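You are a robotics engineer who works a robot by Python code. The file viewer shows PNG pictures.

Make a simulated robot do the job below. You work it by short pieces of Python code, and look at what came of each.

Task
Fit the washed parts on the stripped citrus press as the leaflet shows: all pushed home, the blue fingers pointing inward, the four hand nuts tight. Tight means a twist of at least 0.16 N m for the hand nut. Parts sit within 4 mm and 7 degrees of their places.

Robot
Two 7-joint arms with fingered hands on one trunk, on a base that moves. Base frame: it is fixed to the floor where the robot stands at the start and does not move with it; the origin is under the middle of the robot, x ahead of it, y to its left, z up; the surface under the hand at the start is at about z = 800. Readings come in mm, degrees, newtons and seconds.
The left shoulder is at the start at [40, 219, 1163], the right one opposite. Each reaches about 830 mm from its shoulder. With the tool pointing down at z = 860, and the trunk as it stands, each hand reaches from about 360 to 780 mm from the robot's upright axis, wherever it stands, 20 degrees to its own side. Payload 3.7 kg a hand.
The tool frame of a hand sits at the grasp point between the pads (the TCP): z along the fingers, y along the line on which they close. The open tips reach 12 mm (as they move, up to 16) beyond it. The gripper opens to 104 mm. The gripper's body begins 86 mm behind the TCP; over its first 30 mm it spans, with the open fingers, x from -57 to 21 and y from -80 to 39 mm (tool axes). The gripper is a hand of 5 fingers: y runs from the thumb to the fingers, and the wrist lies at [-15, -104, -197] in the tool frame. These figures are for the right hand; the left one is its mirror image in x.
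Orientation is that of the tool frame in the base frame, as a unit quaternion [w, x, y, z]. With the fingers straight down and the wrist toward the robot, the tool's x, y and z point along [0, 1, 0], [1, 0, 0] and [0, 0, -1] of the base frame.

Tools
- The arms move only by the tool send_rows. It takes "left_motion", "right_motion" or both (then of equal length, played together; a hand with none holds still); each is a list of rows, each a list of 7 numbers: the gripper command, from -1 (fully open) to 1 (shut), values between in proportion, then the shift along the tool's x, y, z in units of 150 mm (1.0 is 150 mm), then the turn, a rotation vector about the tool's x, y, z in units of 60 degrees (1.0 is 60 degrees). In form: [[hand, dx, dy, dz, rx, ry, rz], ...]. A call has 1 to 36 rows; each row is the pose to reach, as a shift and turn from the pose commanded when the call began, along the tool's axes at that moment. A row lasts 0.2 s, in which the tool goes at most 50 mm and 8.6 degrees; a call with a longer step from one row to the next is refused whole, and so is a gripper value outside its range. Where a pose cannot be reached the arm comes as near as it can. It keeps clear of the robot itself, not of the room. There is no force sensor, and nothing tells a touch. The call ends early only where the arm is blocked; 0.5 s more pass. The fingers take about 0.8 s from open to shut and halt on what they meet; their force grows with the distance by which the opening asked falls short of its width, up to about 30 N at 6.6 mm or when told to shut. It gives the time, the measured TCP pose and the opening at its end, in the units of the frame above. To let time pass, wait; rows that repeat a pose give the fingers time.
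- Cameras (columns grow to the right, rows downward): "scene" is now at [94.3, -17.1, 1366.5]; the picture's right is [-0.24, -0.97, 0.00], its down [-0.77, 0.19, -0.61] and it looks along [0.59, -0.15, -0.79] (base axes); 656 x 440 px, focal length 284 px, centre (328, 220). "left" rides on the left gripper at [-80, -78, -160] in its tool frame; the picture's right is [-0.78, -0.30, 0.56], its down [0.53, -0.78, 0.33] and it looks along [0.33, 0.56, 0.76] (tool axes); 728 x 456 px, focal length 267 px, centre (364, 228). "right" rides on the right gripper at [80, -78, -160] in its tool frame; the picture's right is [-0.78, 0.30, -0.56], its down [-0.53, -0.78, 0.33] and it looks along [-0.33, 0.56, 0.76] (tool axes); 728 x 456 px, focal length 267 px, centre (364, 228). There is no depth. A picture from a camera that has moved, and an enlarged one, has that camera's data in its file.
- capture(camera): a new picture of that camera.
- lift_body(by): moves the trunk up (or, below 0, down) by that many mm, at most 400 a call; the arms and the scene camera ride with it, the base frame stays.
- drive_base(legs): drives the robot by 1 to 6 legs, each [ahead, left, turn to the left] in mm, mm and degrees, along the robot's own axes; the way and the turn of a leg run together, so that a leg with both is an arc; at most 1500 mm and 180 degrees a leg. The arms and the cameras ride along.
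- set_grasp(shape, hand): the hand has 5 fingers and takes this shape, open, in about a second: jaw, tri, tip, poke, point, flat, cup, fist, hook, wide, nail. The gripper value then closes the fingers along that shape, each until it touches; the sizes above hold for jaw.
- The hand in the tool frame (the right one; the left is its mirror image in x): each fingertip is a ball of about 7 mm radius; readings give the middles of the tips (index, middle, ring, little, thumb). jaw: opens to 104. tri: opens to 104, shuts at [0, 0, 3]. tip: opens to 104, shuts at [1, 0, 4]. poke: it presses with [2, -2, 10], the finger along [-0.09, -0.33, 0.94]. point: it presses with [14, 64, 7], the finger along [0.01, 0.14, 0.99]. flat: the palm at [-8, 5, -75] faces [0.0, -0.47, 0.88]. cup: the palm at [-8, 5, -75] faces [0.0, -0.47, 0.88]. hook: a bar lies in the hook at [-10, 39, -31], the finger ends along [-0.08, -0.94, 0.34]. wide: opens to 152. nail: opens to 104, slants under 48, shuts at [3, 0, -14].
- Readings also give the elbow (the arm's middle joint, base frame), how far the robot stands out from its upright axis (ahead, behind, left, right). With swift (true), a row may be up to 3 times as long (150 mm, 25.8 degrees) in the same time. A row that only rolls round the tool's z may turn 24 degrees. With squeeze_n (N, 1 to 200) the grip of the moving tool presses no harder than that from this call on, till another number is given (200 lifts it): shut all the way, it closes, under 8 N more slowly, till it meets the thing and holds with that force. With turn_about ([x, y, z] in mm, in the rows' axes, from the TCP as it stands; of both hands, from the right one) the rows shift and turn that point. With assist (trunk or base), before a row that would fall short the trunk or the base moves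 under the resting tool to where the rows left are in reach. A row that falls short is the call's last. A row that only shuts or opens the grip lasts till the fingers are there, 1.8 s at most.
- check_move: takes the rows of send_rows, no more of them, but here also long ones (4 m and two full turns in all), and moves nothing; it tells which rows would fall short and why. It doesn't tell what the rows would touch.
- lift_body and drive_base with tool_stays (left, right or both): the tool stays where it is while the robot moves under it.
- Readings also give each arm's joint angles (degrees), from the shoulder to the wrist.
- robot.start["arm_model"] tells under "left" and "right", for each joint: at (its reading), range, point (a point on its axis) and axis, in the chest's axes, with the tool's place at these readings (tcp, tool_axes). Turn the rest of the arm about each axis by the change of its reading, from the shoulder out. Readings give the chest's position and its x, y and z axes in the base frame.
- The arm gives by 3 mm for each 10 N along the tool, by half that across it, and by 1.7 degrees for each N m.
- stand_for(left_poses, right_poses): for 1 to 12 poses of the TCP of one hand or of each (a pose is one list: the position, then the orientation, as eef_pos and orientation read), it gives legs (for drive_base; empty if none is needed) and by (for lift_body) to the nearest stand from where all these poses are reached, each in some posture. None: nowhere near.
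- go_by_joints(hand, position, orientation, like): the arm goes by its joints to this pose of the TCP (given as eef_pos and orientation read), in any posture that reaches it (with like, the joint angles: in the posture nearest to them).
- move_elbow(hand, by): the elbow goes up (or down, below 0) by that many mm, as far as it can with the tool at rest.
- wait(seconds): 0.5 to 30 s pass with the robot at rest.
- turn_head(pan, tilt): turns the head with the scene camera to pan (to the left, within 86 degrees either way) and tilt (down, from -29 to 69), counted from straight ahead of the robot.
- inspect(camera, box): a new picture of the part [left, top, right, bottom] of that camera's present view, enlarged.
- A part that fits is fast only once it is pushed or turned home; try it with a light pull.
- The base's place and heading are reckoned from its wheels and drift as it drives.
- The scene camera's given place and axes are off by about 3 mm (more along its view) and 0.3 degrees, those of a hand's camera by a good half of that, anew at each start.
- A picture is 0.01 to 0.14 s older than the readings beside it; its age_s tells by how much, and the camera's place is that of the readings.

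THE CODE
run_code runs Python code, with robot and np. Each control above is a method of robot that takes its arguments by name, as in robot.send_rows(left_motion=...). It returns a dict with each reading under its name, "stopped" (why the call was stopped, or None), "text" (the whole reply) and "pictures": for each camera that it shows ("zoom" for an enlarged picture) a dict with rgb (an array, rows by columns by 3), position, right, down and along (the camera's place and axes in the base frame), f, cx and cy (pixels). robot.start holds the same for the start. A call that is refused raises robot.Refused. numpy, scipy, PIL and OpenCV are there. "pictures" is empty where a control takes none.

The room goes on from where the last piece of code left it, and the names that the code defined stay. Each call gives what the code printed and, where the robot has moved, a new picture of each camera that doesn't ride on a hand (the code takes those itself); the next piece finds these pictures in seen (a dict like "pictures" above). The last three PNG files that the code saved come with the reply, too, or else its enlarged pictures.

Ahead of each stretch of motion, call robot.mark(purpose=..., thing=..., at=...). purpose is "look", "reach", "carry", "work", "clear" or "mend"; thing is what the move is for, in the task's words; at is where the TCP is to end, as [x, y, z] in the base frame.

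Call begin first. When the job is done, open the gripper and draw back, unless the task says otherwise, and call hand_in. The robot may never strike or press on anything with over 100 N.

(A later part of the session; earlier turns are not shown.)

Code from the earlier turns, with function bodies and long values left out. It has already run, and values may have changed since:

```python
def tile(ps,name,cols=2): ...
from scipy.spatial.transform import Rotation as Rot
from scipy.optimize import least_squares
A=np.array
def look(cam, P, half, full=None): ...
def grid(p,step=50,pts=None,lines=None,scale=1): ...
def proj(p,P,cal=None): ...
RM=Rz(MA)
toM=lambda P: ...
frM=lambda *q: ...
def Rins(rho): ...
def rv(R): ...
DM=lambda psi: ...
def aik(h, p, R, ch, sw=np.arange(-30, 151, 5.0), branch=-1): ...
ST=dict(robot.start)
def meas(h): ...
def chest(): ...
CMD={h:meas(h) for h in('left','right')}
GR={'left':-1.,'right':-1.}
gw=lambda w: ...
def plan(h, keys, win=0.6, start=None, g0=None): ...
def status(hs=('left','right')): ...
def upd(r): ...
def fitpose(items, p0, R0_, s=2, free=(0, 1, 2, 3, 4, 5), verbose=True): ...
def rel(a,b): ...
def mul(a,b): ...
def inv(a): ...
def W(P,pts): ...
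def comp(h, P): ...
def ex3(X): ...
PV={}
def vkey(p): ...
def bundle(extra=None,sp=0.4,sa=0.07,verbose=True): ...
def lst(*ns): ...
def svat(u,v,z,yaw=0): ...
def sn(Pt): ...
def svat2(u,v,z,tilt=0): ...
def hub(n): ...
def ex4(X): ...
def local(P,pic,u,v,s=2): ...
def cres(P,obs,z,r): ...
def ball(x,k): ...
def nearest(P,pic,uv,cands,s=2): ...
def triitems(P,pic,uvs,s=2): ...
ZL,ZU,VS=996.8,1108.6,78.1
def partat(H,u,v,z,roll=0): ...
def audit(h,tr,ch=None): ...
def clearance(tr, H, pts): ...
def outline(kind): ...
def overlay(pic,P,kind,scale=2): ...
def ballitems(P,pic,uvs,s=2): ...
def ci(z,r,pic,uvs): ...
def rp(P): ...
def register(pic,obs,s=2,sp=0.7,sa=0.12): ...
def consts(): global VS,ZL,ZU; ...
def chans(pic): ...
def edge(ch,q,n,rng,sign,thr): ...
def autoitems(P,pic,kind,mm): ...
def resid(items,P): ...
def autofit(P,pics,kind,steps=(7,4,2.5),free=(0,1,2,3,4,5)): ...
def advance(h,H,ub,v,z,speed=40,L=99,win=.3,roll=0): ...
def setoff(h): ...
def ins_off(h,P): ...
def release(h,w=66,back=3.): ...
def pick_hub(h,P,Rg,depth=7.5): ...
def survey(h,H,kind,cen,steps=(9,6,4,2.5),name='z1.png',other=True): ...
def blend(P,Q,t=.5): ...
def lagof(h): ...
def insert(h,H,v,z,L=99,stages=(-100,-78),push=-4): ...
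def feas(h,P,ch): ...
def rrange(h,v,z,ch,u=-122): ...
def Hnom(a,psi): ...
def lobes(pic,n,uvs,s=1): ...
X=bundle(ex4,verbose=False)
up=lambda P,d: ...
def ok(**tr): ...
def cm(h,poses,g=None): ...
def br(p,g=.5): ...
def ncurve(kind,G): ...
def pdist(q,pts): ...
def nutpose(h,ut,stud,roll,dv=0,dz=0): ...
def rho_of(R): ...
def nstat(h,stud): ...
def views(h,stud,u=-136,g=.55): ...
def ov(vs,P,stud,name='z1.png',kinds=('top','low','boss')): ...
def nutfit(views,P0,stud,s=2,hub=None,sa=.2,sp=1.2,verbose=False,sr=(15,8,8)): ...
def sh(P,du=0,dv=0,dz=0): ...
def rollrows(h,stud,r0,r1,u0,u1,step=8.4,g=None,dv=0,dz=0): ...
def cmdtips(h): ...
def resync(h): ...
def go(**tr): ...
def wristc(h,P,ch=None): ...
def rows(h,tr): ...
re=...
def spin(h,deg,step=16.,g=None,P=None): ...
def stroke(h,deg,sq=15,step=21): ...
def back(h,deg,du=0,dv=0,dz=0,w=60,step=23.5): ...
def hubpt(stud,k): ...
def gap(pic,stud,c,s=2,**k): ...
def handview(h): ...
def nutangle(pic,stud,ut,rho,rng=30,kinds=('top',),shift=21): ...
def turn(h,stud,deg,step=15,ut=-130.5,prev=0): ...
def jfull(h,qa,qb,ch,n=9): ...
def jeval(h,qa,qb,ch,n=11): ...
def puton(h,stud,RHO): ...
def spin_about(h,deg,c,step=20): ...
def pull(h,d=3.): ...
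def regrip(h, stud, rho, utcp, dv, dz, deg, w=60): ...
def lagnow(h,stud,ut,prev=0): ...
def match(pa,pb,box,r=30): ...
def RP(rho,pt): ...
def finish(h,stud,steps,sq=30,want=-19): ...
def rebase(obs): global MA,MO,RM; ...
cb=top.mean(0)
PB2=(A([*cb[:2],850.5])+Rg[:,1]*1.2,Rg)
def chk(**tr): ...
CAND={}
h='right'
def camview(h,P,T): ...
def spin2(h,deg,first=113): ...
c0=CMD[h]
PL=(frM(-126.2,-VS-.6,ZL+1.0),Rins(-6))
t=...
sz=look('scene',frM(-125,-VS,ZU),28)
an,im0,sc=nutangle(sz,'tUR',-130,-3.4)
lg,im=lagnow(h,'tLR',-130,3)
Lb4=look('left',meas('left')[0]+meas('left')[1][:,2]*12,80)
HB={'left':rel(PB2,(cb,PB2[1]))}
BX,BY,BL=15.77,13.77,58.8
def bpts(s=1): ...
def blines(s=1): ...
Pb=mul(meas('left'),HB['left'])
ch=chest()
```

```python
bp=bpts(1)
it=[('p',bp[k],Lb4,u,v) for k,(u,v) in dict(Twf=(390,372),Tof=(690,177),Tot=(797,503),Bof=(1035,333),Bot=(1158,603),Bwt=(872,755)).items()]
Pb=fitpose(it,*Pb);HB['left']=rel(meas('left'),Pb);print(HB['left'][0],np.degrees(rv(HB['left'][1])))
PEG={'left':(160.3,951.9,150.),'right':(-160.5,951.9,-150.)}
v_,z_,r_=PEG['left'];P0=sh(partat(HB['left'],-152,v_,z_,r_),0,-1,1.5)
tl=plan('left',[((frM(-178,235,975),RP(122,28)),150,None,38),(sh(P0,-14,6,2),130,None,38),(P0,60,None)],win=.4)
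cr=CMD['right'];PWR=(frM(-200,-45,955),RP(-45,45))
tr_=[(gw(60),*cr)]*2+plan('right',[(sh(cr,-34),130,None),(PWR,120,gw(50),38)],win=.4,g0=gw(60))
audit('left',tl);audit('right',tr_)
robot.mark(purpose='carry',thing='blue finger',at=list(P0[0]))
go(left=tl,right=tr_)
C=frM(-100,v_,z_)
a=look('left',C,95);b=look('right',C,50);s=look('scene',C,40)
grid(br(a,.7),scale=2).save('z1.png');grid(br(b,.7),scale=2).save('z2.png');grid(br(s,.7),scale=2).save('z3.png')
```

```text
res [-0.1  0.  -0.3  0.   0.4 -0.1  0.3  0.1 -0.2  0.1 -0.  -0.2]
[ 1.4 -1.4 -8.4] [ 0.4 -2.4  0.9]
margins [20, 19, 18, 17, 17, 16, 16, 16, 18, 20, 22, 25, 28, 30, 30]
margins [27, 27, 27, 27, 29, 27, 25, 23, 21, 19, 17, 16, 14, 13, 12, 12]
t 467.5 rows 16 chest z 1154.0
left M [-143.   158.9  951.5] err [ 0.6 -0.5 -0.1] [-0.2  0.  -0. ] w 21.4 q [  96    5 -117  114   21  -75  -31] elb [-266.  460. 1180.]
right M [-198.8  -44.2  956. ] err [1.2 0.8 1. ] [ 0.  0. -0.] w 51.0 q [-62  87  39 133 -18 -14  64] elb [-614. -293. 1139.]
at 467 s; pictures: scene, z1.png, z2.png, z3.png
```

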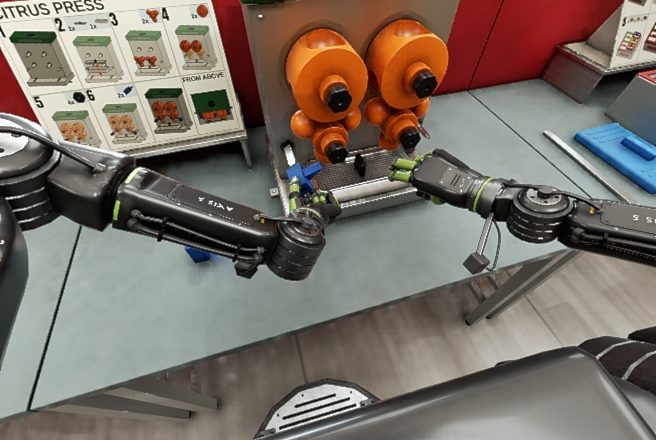

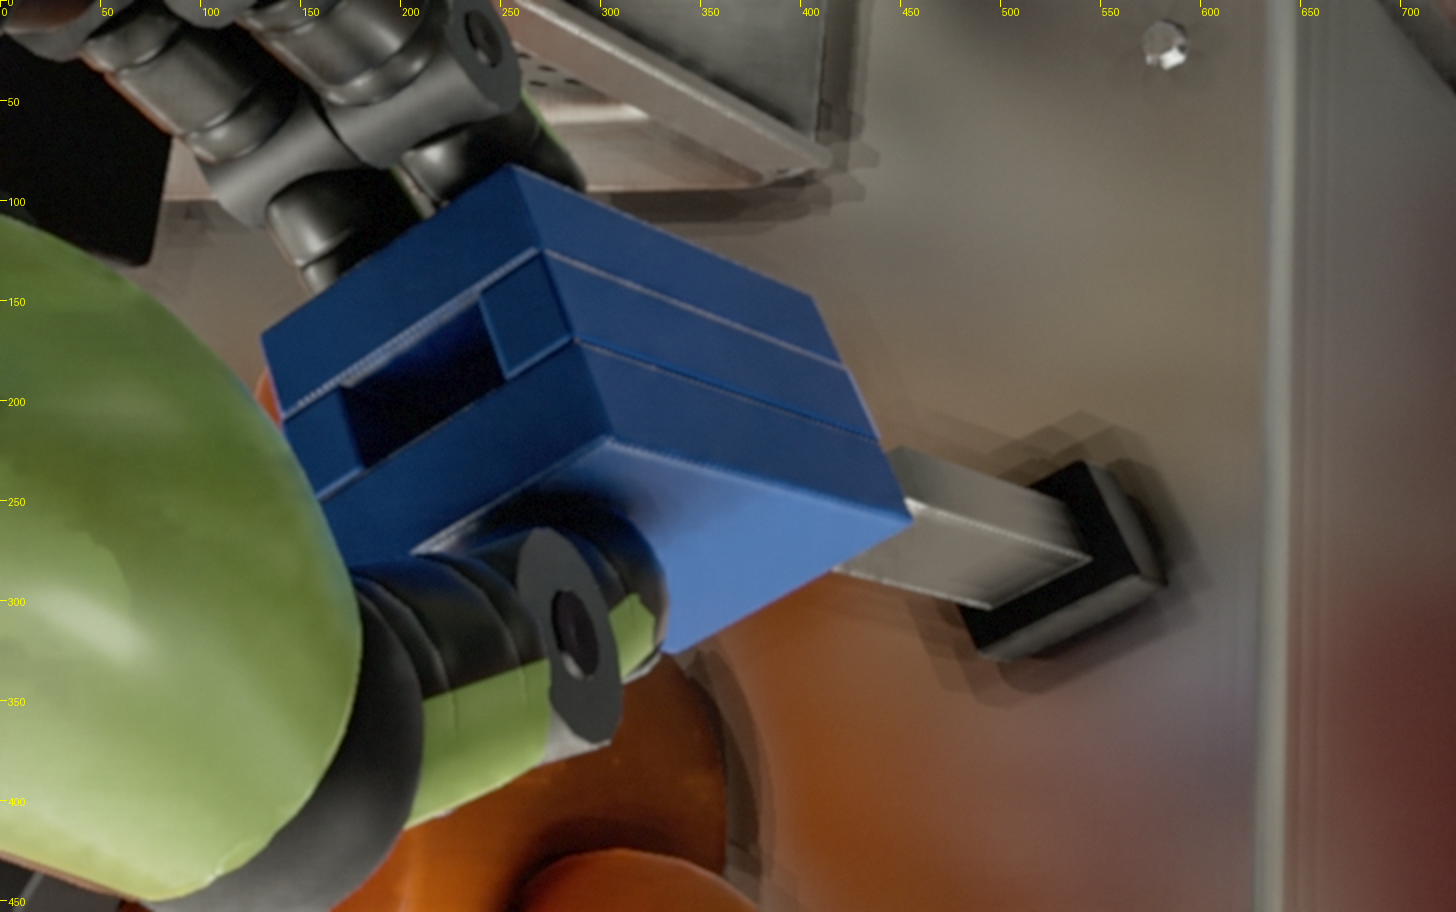

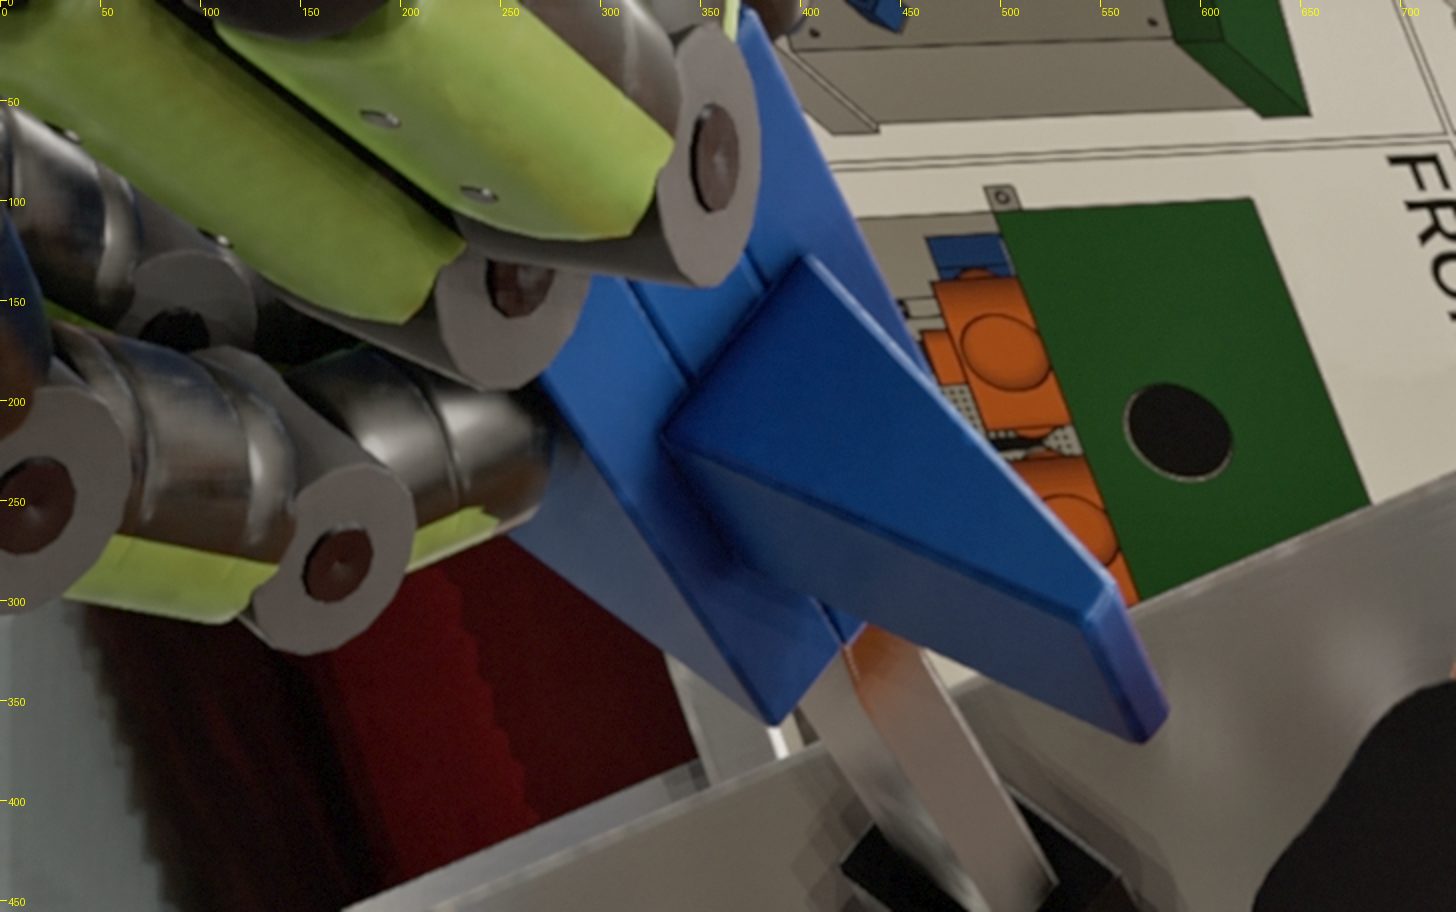

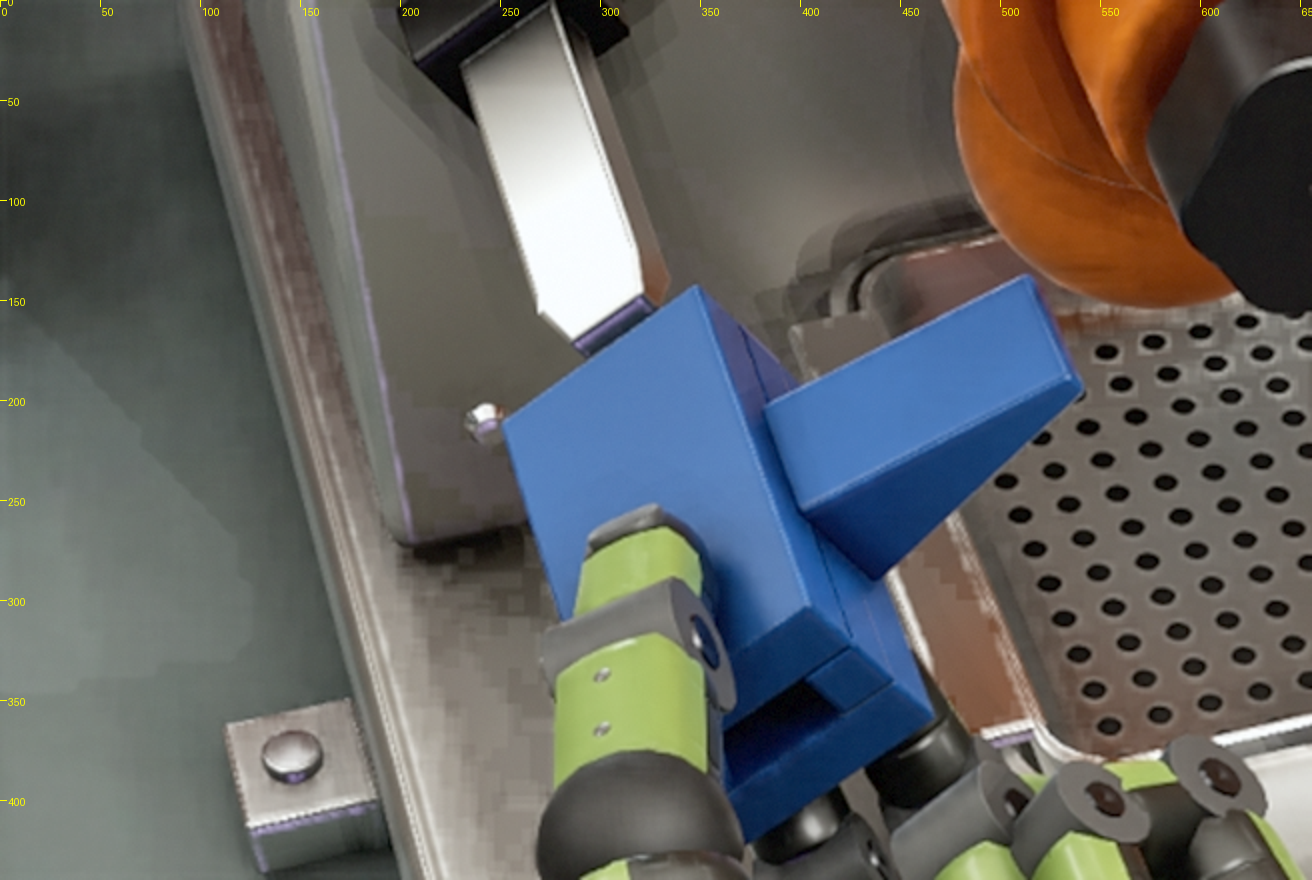

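```python
PGD=A([7.65,4.2,51.,58.3,5.6,1.75])
def pegpts(D,s):
    a_,b_,ls,lt,ta,tb=D;o={}
    for x_,sx in(('w',s),('o',-s)):
        for y_,sy in(('f',1),('t',-1)):
            o['R'+x_+y_]=A([a_*sx,b_*sy,0]);o['S'+x_+y_]=A([a_*sx,b_*sy,-ls]);o['P'+x_+y_]=A([ta*sx,tb*sy,-lt])
    return o
def blockfit(h,views,P0,s=2):
    sg=1 if h=='left' else -1;v_,z_,r_=PEG[h];bp=bpts(sg);nv=len(views)
    def un(x):
        Pb=(P0[0]+RM@x[:3],Rot.from_rotvec(RM@np.radians(x[3:6])).as_matrix()@P0[1]);Pp=(frM(-18+x[6],v_+x[7],z_+x[8]),Rins(r_+x[9]))
        Q={k:Pb[0]+Pb[1]@p for k,p in bp.items()};Q.update({k:Pp[0]+Pp[1]@p for k,p in pegpts(PGD+x[10:16],sg).items()});return Pb,Pp,Q
    def F(x,parts=False):
        Pb,Pp,Q=un(x);r=[x[:6]/20,x[6:10]/A([.7,.7,.7,1.]),x[10:16]/A([.4,.4,2,1,.5,.5])];out=[]
        for i,(pic,o) in enumerate(views):
            y=x[16+6*i:22+6*i];PV[vkey(pic)]=y;r.append(y/A([1.2]*3+[.2]*3));sc=np.linalg.norm(Pb[0]-A(pic['position']))/pic['f']
            for k,l in o.items():
                pts=A(l,float).reshape(-1,2)/s
                if '-' in k:
                    A_,B_=[Q[n] for n in k.split('-')];e=pdist(proj(pic,A([A_+(A_-B_)*.3,B_+(B_-A_)*.3])),pts)
                else: e=proj(pic,Q[k])-pts[0]
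                e=e*sc;out.append((pic['cam'],k,np.round(e,2).tolist()));e=e/.25;r.append(e/(1+(e/2)**2)**.25)
        return out if parts else np.concatenate(r)
    o=least_squares(F,np.zeros(16+6*nv));x=o.x;ps=F(x,True);Pb,Pp,Q=un(x)
    print('worst',sorted([(float(max(np.abs(l[2]))),l[0],l[1]) for l in ps])[-4:]);print('peg',np.round(x[6:10],2).tolist(),np.round(PGD+x[10:16],2).tolist(),'pv',np.round(x[16:].reshape(-1,6),2).tolist())
    print('top-root',np.round((Pb[0]-Pp[0])@RM,2).tolist(),'bottom-root',np.round((Pb[0]+Pb[1][:,2]*BL-Pp[0])@RM,2).tolist(),'rot',np.round(np.degrees(rv(Pb[1]@Pp[1].T))@RM,2).tolist())
    return Pb,Pp
h='left'
VA={'Rot':(1091,558),'Rwt':(992,608),'Sof':(903,446),'Rot-Sot':[(910,503)],'Rwt-Swt':[(835,571)],'Rof-Sof':[(1028,484)],'Twf':(260,335),'Tof':(513,164),'Tot':(611,438),'Bof':(811,294),'Bot':(914,518),'Bot-Bwt':[(700,640)]}
VB={'Bwf':(775,727),'Twt':(748,8),'Twf-Bwf':[(545,380)],'Twt-Bwt':[(860,225)],'Bwf-Bof':[(510,535),(660,648)],'Rwf-Swf':[(862,705),(985,905)],'Rwt':(1056,884),'Rwt-Swt':[(945,692)],'Rof-Sof':[(800,710),(885,848)]}
VS_={'Bwt':(698,285),'Bot':(503,422),'Twt':(808,604),'Twf':(934,716),'Rwt':(553,2),'Rot':(463,66),'Sot':(540,311),'Swt':(639,258),'Swf':(669,274),'Pot':(574,341),'Pwt':(643,294),'Pof':(589,356)}
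Pb,Pp=blockfit(h,[(a,VA),(b,VB),(s,VS_)],mul(meas(h),HB[h]))
Hb=rel(meas(h),Pb);print(Hb[0],np.degrees(rv(Hb[1])))
```

```text
worst [(0.39, 'scene', 'Swf'), (0.49, 'left', 'Tot'), (0.58, 'left', 'Rof-Sof'), (1.79, 'scene', 'Swt')]
peg [-0.09, 0.2, 0.23, -0.15] [7.93, 3.89, 52.22, 58.52, 5.63, 1.7] pv [[-0.47, -1.39, -0.25, 0.03, -0.15, 0.04], [0.68, 0.62, 1.2, 0.03, 0.09, 0.09], [-0.09, 0.1, -0.39, -0.0, 0.03, 0.07]]
top-root [-135.49, -1.87, 0.17] bottom-root [-76.69, -2.28, -0.21] rot [-1.0, 0.37, -0.4]
[  1.1  -0.4 -10.5] [-0.1 -2.2 -0.1]
at 467 s; pictures: none, as the robot has not moved
```

```python
HB[h]=Hb;setoff(h);PP={h:Pp}
def bpose(h,d):
    Pp=PP[h];return ins_off(h,mul((Pp[0]+RM[:,0]*(d-BL),Pp[1]),inv(HB[h])))
def bstat(h):
    P=mul(meas(h),HB[h]);Pp=PP[h]
    print('t',ST['time'],'bottom-root',np.round((P[0]+P[1][:,2]*BL-Pp[0])@RM,2).tolist(),'rot',np.round(np.degrees(rv(P[1]@Pp[1].T))@RM,1).tolist(),'lag',np.round(lagof(h),2).tolist(),'w',ST[h+'_width'],A(ST[h+'_fingertips'])[[0,1,4]].tolist())
def slide(h):
    robot.mark(purpose='carry',thing='blue finger',at=list(bpose(h,0)[0]))
    go(**{h:plan(h,[(bpose(h,-63),35,None),(bpose(h,-48),22,None)],win=.3)},quiet=True);bstat(h)
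    if lagof(h)[0]>2: return False
    go(**{h:plan(h,[(bpose(h,-8),50,None)],win=.3)},quiet=True);bstat(h);return lagof(h)[0]<2.5
print(slide(h))
C=frM(-50,v_,z_);a2=look('left',C,95);b2=look('right',C,50);s2=look('scene',C,40);tile([br(x,.7) for x in(a2,b2,s2)],'z1.png')
```

```text
t 469.2 bottom-root [-48.39, -0.71, 0.81] rot [0.2, -0.0, -0.0] lag [0.39, 0.69, -0.8] w 21.4 [[-8.6, 17.0, 4.1], [8.4, 17.2, 4.3], [0.3, -20.5, 2.9]]
t 470.8 bottom-root [-9.63, 0.3, 0.2] rot [0.4, -0.0, -0.0] lag [1.63, -0.3, -0.2] w 21.4 [[-8.6, 17.0, 4.1], [8.4, 17.2, 4.3], [0.3, -20.5, 2.9]]
True
at 471 s; pictures: scene, z1.png
```

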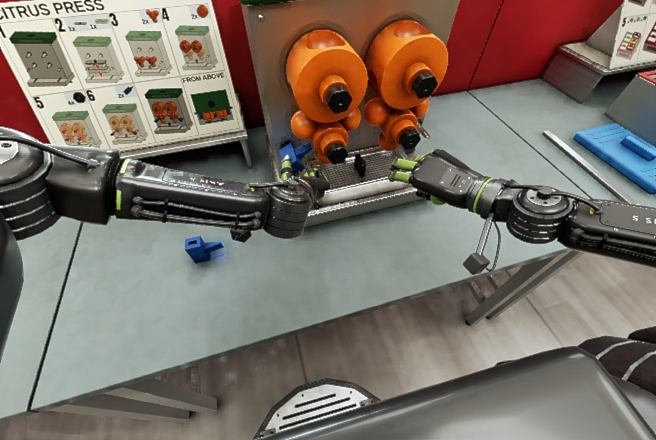

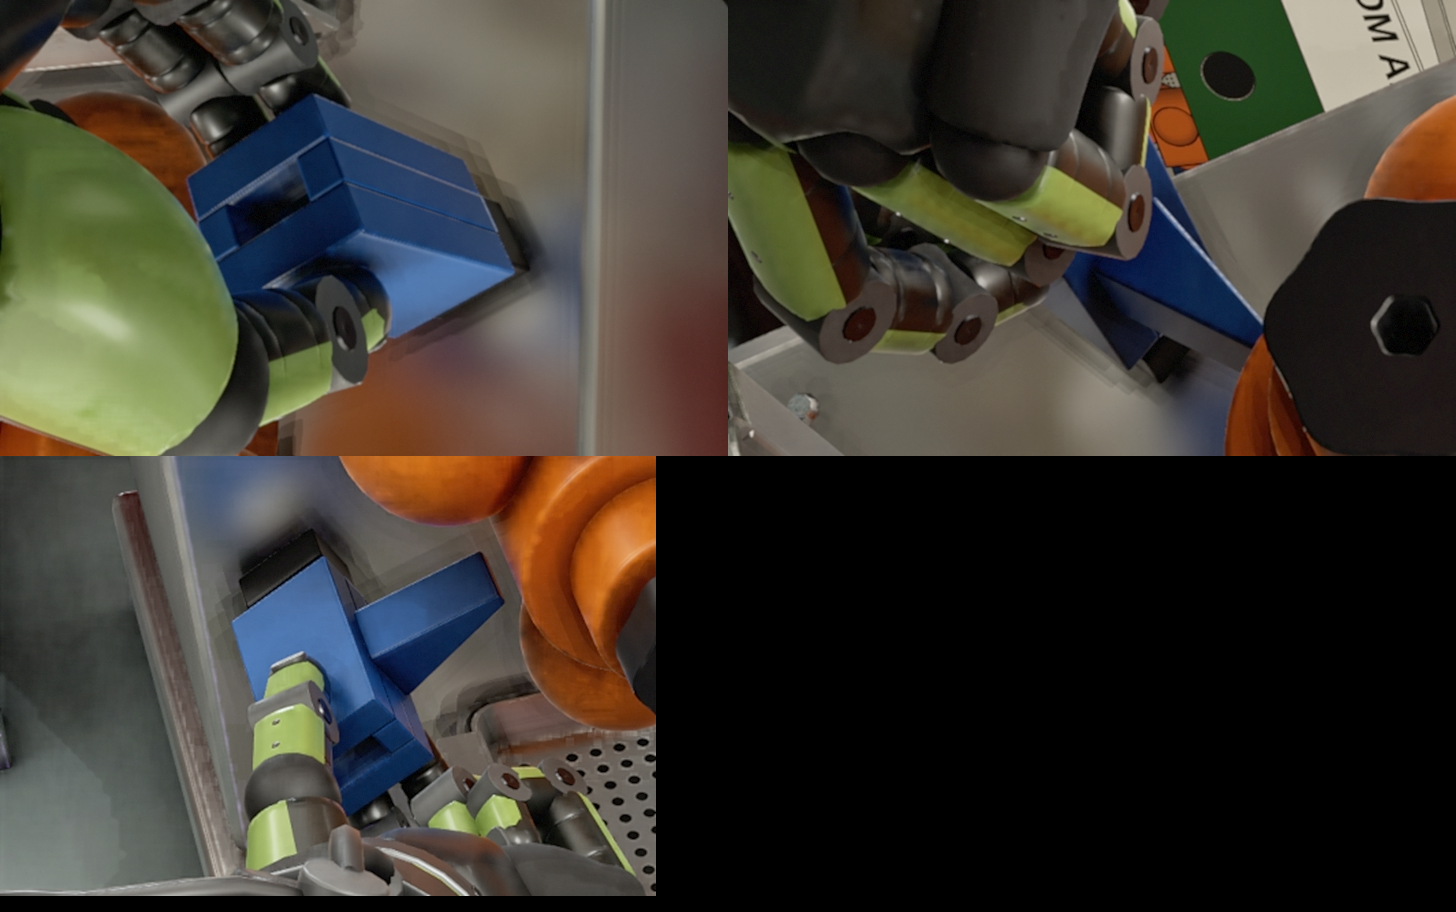

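```python
robot.mark(purpose='work',thing='blue finger',at=list(bpose(h,0)[0]))
go(left=plan(h,[(bpose(h,7),18,None)],win=.2),squeeze_n=30,quiet=True);bstat(h)
C=frM(-50,v_,z_);a3=look('left',C,80);b3=look('right',C,40);s3=look('scene',C,32);tile([br(x,.7) for x in(a3,b3,s3)],'z1.png')
```

```text
t 472.0 bottom-root [0.6, -1.11, -0.89] rot [0.2, 0.1, -0.2] lag [6.4, 0.92, 0.8] w 17.9 [[-9.0, 16.6, 3.8], [8.4, 17.2, 4.3], [0.3, -20.5, 2.9]]
at 472 s; pictures: scene, z1.png
```

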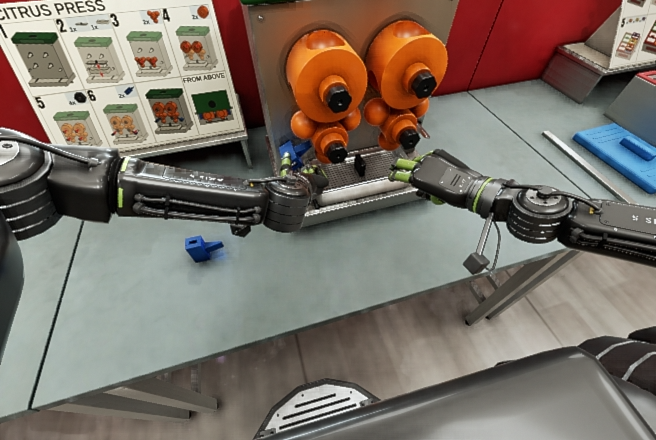

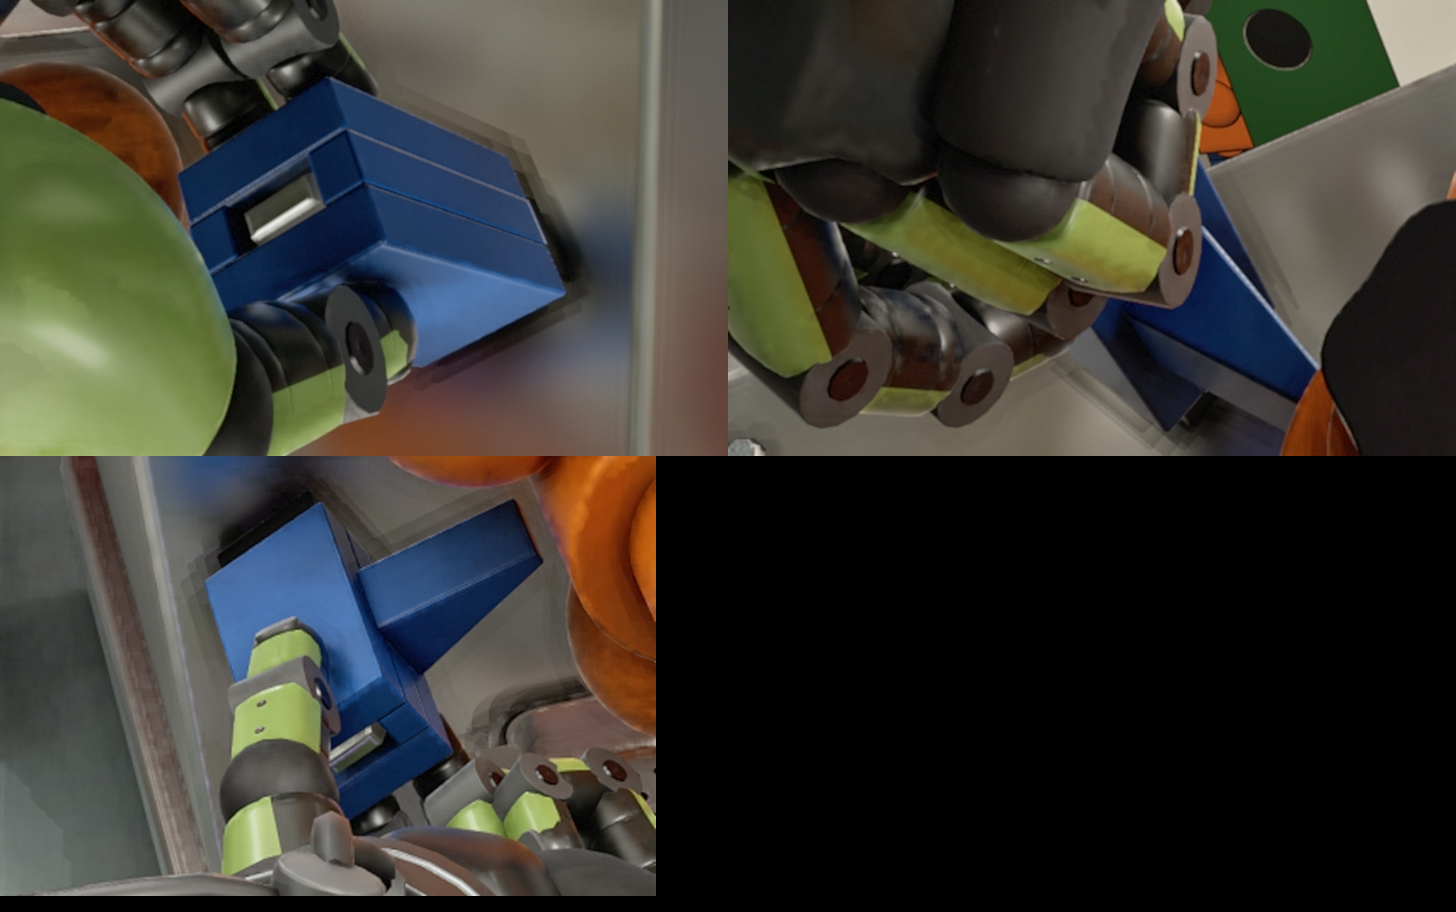

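```python
go(left=plan(h,[(bpose(h,-2.6),22,None)],win=.1),quiet=True);bstat(h)
a4=look('left',C,80);s4=look('scene',C,32);tile([br(x,.7) for x in(a3,a4,s3,s4)],'z1.png')
```

```text
t 472.9 bottom-root [-0.93, -0.03, -0.86] rot [0.2, 0.1, -0.2] lag [-1.67, -0.1, 0.8] w 18.0 [[-9.0, 16.6, 3.8], [8.4, 17.2, 4.3], [0.3, -20.5, 2.9]]
at 473 s; pictures: scene, z1.png
```

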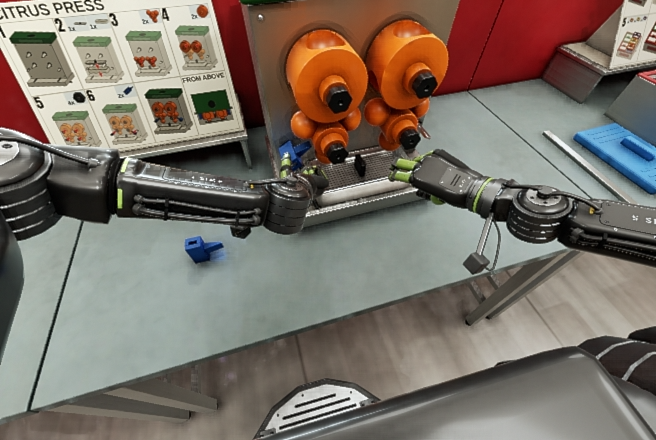

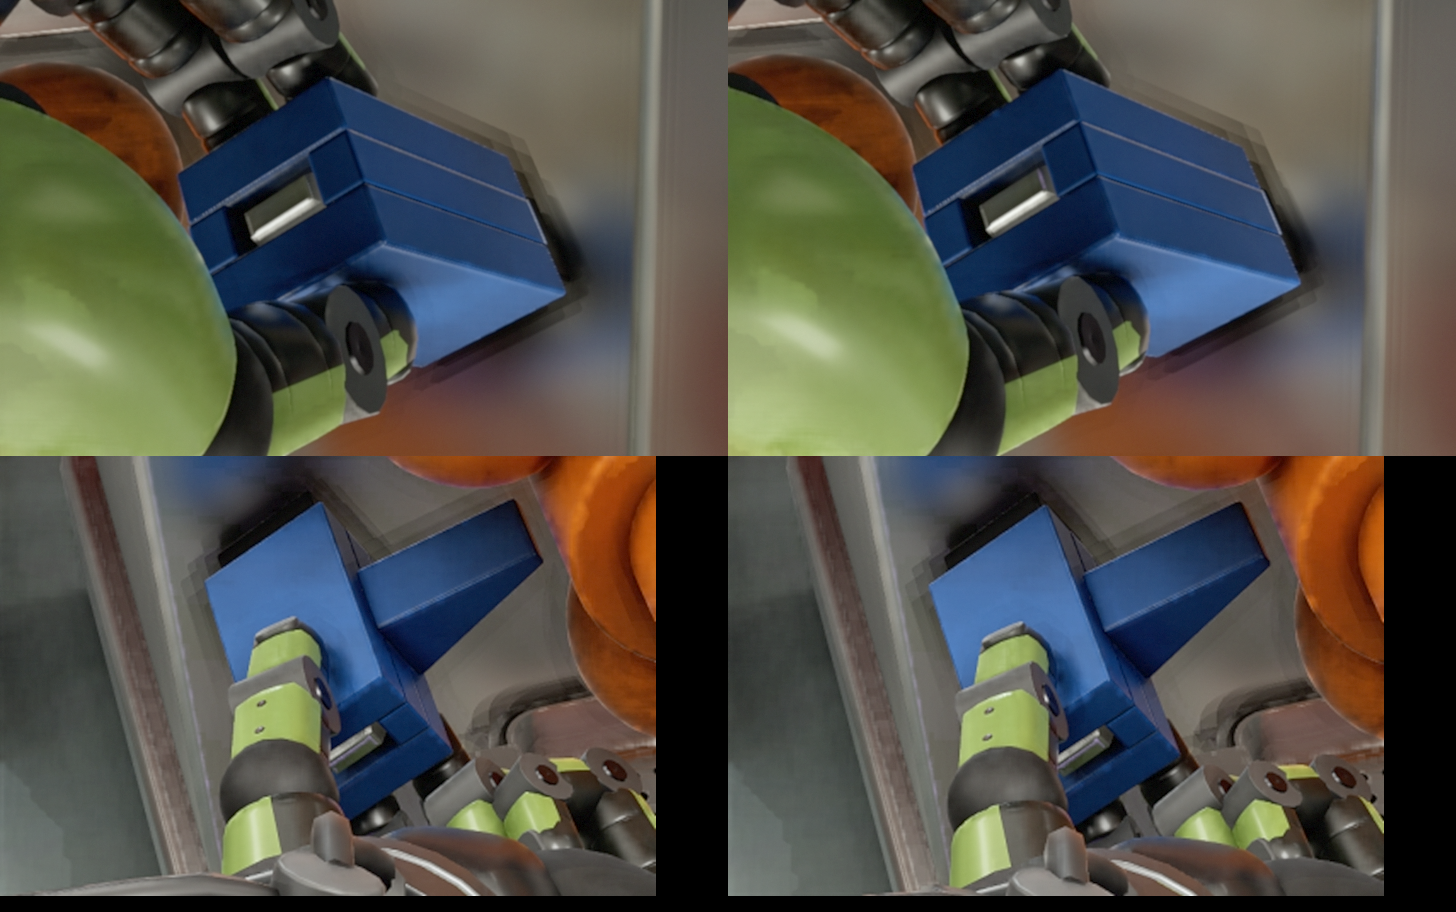

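```python
cl=CMD['left'];cl0=sh(cl,1.5);PRL=(frM(-215,640,1010),RP(55,62))
tl=[(gw(44),*cl0)]*2+plan('left',[(sh(cl0,-42),120,None),((frM(-150,290,985),RP(120,32)),230,None,41),((frM(-175,470,1000),RP(85,55)),240,gw(60),41),(PRL,220,None,41)],win=.4,start=cl0,g0=gw(44))
audit('left',tl)
cb1=np.mean([X[k] for k in('b1fl','b1fr','b1nr','b1nl')],0);print(toM(cb1));PB1=(A([*cb1[:2],890]),DM(0));ch=chest()
for nm,keys in {
 'a':[(-195,90,935,-38,50),(-180,270,925,-18,75)],
 'b':[(-190,110,925,-30,45),(-175,280,920,-12,70)],
 'c':[(-195,100,940,-50,55),(-180,280,930,-28,80)],
 'd':[(-185,120,930,-45,35),(-175,290,930,-25,65)],
 'e':[(-200,80,920,-25,55),(-180,270,915,-10,80)]}.items():
    out=[]
    for du in (0,-8,8):
        t=plan('right',[((frM(u+du,v,z+du),RP(r_,p_)),220,gw(50),41) for u,v,z,r_,p_ in keys]+[(PB1,170,None,41)],win=.5);t=[(GR['right'],*CMD['right'])]*9+t
        if du==0: CAND[nm]=t
        c=chk(left=tl,right=t+[(t[-1][0],*up(PB1,-40))]);m=re.search(r'(left|right) hand.*?(\(row.*?[;(])',c);out.append('ok' if 'every' in c else m.group(1)+m.group(2))
    print(nm,len(tl),len(CAND[nm]),out)
audit('right',CAND['a'])
```

```text
margins [36, 36, 36, 36, 34, 30, 26, 22, 20, 18, 17, 16, 15, 16, 18, 19, 20, 22, 25, 28, 29]
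[-145.2  402.3  858. ]
a 21 23 ['right(row 15: joint 1, 2 at its end (', 'right(row 15: joint 1, 2 at its end (', 'right(row 15: joint 1, 2 at its end (']
b 21 23 ['right(row 14: joint 1, 2 at its end (', 'right(row 14: joint 1, 2 at its end (', 'right(row 14: joint 1, 2 at its end (']
c 21 23 ['right(row 16: joint 1, 2 at its end (', 'right(row 16: joint 1, 2 at its end (', 'right(row 16: joint 1, 2 at its end (']
d 21 24 ['right(row 14: joint 1, 2 at its end (', 'right(row 14: joint 1, 2 at its end (', 'right(row 14: joint 1, 2 at its end (']
e 21 23 ['right(row 15: joint 1, 2 at its end (', 'right(row 15: joint 1, 2 at its end (', 'right(row 15: joint 1, 2 at its end (']
margins [12, 12, 12, 12, 12, 12, 12, 12, 12, 11, 8, 6, 5, 5, 9, 14, 21, 30, 30, 24, 17, 12, 10]
at 473 s; pictures: scene
```

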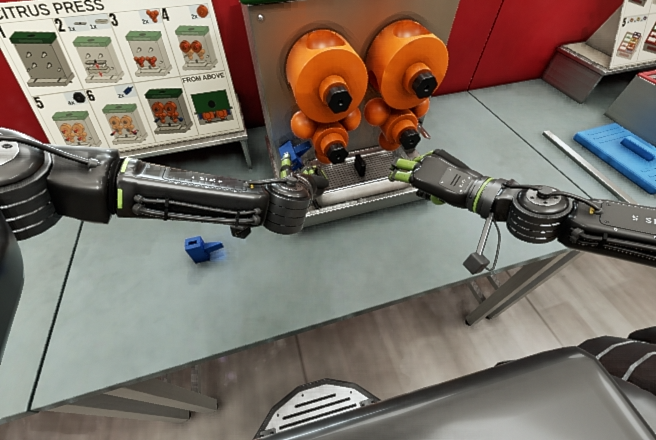

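```python
robot.mark(purpose='clear',thing='blue finger',at=list(PRL[0]))
go(left=tl)
s5=look('scene',frM(-50,160,951),32);br(s5,.7);grid(br(s5,.7),scale=2).save('z1.png')
qa=A(ST['right_joint angles']);ch=chest()
print([(int(t),q.round().astype(int).tolist(),int(e[2])) for t,q,m,e in aik('right',*CMD['right'],ch,np.arange(20,111,15.))])
res=[]
for rho in (-40,-20,0):
 for pt in (45,65,90):
  for u,v in ((-200,100),(-200,180),(-190,260),(-170,330),(-150,395)):
   for z in (900,940,980):
     for t,q,m,e in aik('right',frM(u,v,z),RP(rho,pt),ch,A([50.,65,80])) or []:
        if m<8: continue
        P,C=jeval('right',qa,q,ch)
        if P[:,2].min()<max(885,min(z,956)-40): continue
        if P[P[:,1]<270][:,0].max()>-168: continue
        L=np.linalg.norm(np.diff(P,axis=0),axis=1).sum()+np.linalg.norm(P[-1]-[-145,402,890])+3*np.degrees(np.linalg.norm(rv(RP(rho,pt).T@DM(0))))
        res.append((round(L),rho,pt,u,v,z,t,q.round().tolist(),round(m),P[:,2].min().round(),P[:,0].max().round()))
res.sort()
for x in res[:12]: print(x)
```

```text
t 478.0 rows 21 chest z 1151.9
left M [-215.6  639.2 1008.8] err [-0.6 -0.8 -1.2] [ 0.1 -0.2  0.1] w 58.7 q [101 106 -96 116 118 -44 -63] elb [-637.  775. 1135.]
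[(20, [-4, 23, 23, 132, 63, -64, -54], 863), (35, [-9, 36, 19, 132, 64, -51, -47], 898), (50, [-15, 48, 15, 132, 63, -38, -38], 946), (65, [-20, 61, 12, 132, 57, -26, -25], 1004), (80, [-27, 74, 11, 132, 36, -16, 3], 1068), (95, [-57, 87, 34, 132, -17, -13, 62], 1134), (110, [163, 80, 167, 132, -51, -21, 103], 1196)]
(619, 0, 90, -200, 100, 900, np.float64(80.0), [68.0, 45.0, -77.0, 127.0, 40.0, -88.0, 75.0], 17, np.float64(889.0), np.float64(-170.0))
(655, -20, 90, -200, 100, 900, np.float64(80.0), [67.0, 51.0, -75.0, 125.0, 48.0, -72.0, 53.0], 19, np.float64(897.0), np.float64(-169.0))
(663, -40, 65, -200, 100, 900, np.float64(80.0), [51.0, 59.0, -71.0, 134.0, 20.0, -52.0, 38.0], 10, np.float64(900.0), np.float64(-186.0))
(676, -20, 65, -200, 180, 940, np.float64(80.0), [66.0, 37.0, -83.0, 136.0, 11.0, -85.0, 69.0], 8, np.float64(917.0), np.float64(-171.0))
(680, -20, 65, -200, 180, 900, np.float64(80.0), [61.0, 38.0, -87.0, 133.0, 3.0, -81.0, 70.0], 11, np.float64(887.0), np.float64(-178.0))
(694, -20, 45, -200, 100, 900, np.float64(80.0), [40.0, 55.0, -81.0, 136.0, -34.0, -65.0, 75.0], 8, np.float64(890.0), np.float64(-196.0))
(696, -40, 45, -200, 100, 900, np.float64(80.0), [36.0, 60.0, -71.0, 136.0, -22.0, -47.0, 52.0], 8, np.float64(900.0), np.float64(-197.0))
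(696, -40, 65, -200, 180, 940, np.float64(80.0), [66.0, 43.0, -79.0, 134.0, 22.0, -69.0, 47.0], 10, np.float64(930.0), np.float64(-169.0))
(699, -40, 65, -200, 180, 900, np.float64(80.0), [61.0, 43.0, -83.0, 132.0, 14.0, -65.0, 48.0], 12, np.float64(900.0), np.float64(-175.0))
(708, -40, 65, -200, 100, 900, np.float64(65.0), [31.0, 52.0, -47.0, 134.0, 25.0, -58.0, 22.0], 10, np.float64(899.0), np.float64(-188.0))
(709, -20, 45, -200, 100, 900, np.float64(65.0), [19.0, 51.0, -58.0, 136.0, -32.0, -57.0, 61.0], 8, np.float64(888.0), np.float64(-198.0))
(712, -20, 65, -200, 180, 940, np.float64(65.0), [50.0, 34.0, -67.0, 136.0, 7.0, -88.0, 55.0], 8, np.float64(905.0), np.float64(-174.0))
at 478 s; pictures: scene, z1.png
```

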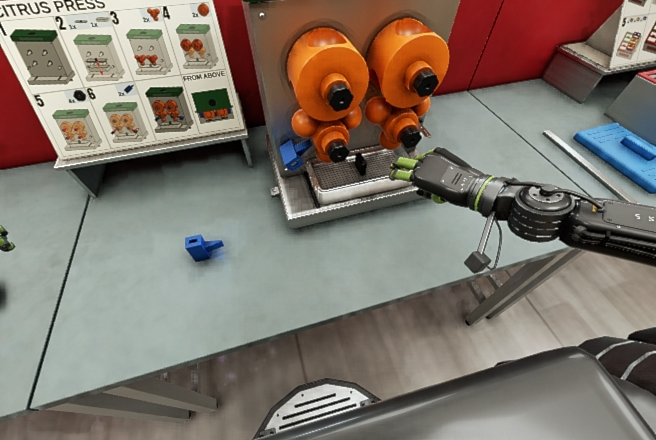

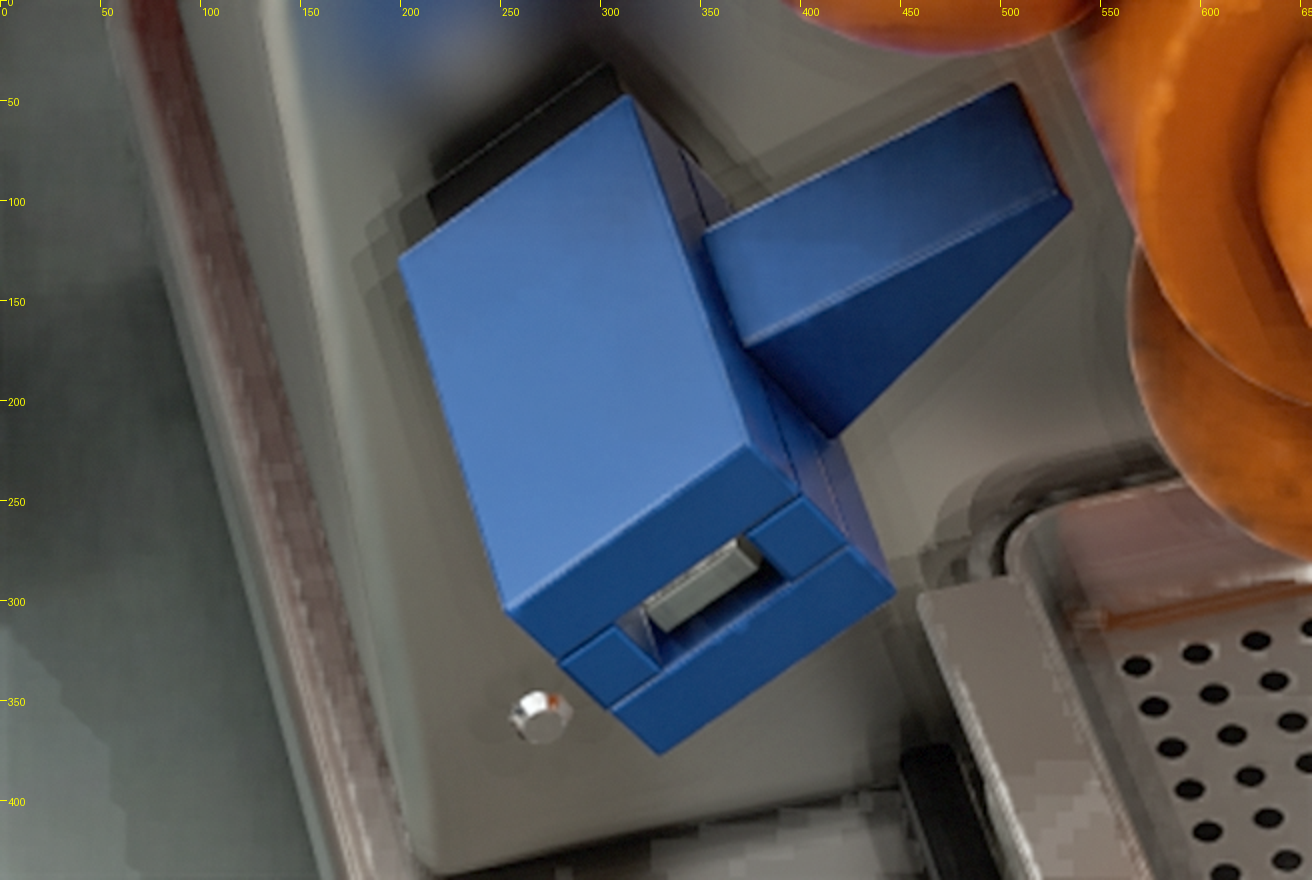

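```python
h='right';robot.mark(purpose='reach',thing='blue finger',at=list(up(PB1,-40)[0]))
r=upd(robot.move_elbow(hand='right',by=-130));print(r['stopped'],r['time']);status([h])
good=None
for nm in 'abecd':
    t=CAND[nm][9:];c=chk(right=t+[(t[-1][0],*up(PB1,-40))]);print(nm,c[:160])
    if 'every' in c and good is None: good=nm
if good:
    go(right=CAND[good][9:])
    Rb=look('right',cb1,70);grid(br(Rb,.8),scale=2,pts=[X[k] for k in('b1fl','b1fr','b1nr','b1nl')]).save('z1.png')
```

```text
None 480.2
right M [-201.8  -42.5  957. ] err [-1.8  2.5  2. ] [ 0.  -0.1 -0.1] w 51.0 q [-21  62  12 133  56 -25 -24] elb [-646. -256. 1009.]
a every row is in reach
b every row is in reach
e every row is in reach
c every row is in reach
d every row is in reach
t 484.2 rows 14 chest z 1152.7
right M [-144.9  403.3  891.9] err [0.3 1.  1.9] [ 0.2  0.  -0.1] w 51.0 q [ 54 -18 -61  76   8 -98  62] elb [-349.  129.  987.]
at 484 s; pictures: scene, z1.png
```

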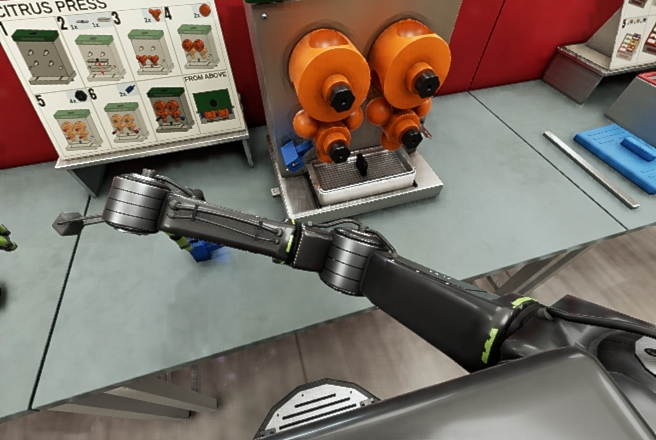

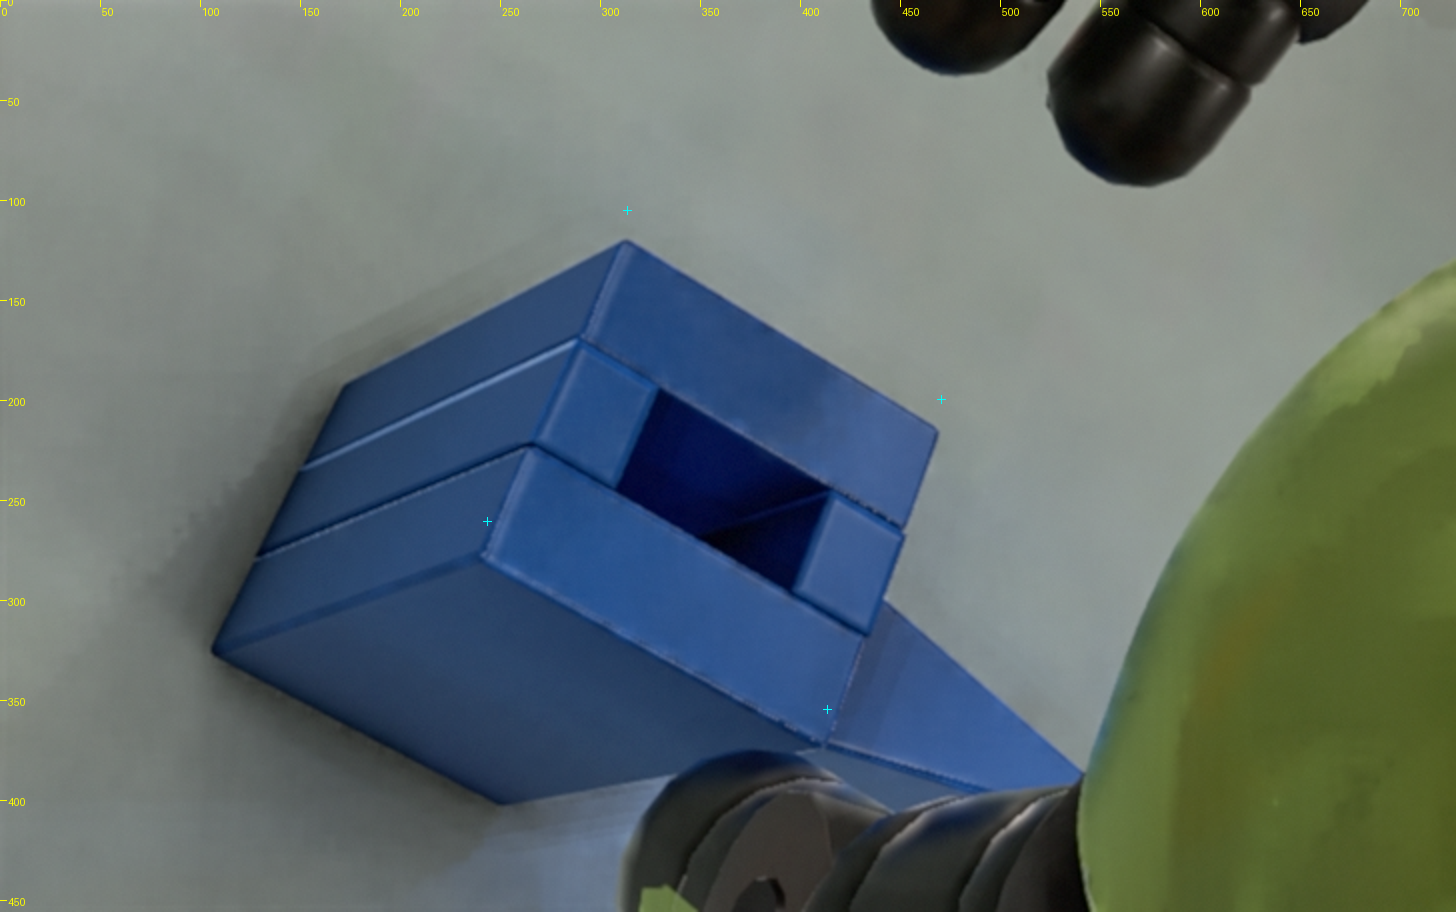

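```python
bp=bpts(-1)
it=[('p',bp[k],Rb,u,v) for k,(u,v) in dict(Tof=(626,238),Twf=(940,430),Twt=(828,748),Tot=(481,557),Bof=(343,385),Bot=(210,653),Bwt=(502,805)).items()]
Pb=fitpose(it,cb1,DM(0),free=(0,1,2,5));print(toM(Pb[0]),np.degrees(rv(Pb[1]@DM(0).T)))
Pg=(A([*Pb[0][:2],850.5])+Pb[1][:,1]*1.2,Pb[1])
go(right=plan(h,[(comp(h,Pg),70,gw(46))],win=.3))
go(right=[(1.,*CMD[h])],squeeze_n=18);print(ST['right_fingertips'])
HB[h]=rel(meas(h),Pb);print(HB[h][0])
v_,z_,r_=PEG[h];P0=sh(partat(HB[h],-154,v_,z_,r_),0,0,1.);c0=CMD[h]
for nm,keys in {'a':[(-200,250,950,-35,75),(-215,60,960,-80,45),(-195,-110,960,-130,12)],'b':[(-205,240,950,-45,70),(-215,50,955,-95,35),(-195,-115,955,-138,8)],'c':[(-205,240,945,-30,65),(-210,50,950,-70,30),(-195,-115,955,-125,6)]}.items():
    t=plan(h,[(sh(c0,-3,0,75),150,None)]+[((frM(u,v,z),RP(r1,p_)),220,None,41) for u,v,z,r1,p_ in keys]+[(sh(P0,-12),130,None,41),(P0,60,None)],win=.4);CAND[nm]=t
    audit(h,t);print(nm,len(t),chk(right=t+[(1.,*sh(P0,d)) for d in(30,60,85)]))
```

```text
res [-0.1  0.   0.  -0.  -0.2  0.  -0.1  0.1  0.2 -0.3 -0.1  0.   0.3  0.1]
[-148.1  401.9  858.9] [ 0.   0.  -0.6]
t 485.5 rows 5 chest z 1153.9
right M [-144.9  399.3  850.1] err [ 2.3 -1.5  1.5] [0.1 0.2 0.2] w 47.1 q [ 56 -14 -71  74  14 -92  70] elb [-339.  109.  991.]
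t 487.2 rows 1 chest z 1153.9
right M [-145.9  401.   850.5] err [1.2 0.1 1.9] [0.1 0.2 0.2] w 21.7 q [ 56 -14 -71  74  14 -92  70] elb [-339.  109.  991.]
[[9.1, 17.1, 4.1], [-8.0, 18.7, 2.7], [-24.5, -7.2, -60.0], [-35.6, -8.7, -67.1], [0.1, -20.2, 3.4]]
[ 0.9 -2.2 -8.4]
margins [11, 12, 12, 16, 24, 31, 28, 20, 15, 11, 8, 6, 5, 6, 7, 8, 9, 10, 12, 14, 16, 18, 21, 23, 26, 27, 28]
a 27 every row is in reach
margins [11, 12, 12, 15, 21, 28, 33, 26, 20, 15, 11, 9, 7, 5, 5, 5, 6, 7, 8, 9, 11, 13, 16, 19, 22, 25, 27, 28]
b 28 every row is in reach
margins [11, 12, 12, 16, 22, 29, 26, 17, 11, 7, 4, 2, 2, 3, 5, 7, 8, 10, 12, 14, 17, 19, 21, 23, 24, 26, 27, 28]
c 28 every row is in reach
at 487 s; pictures: scene
```

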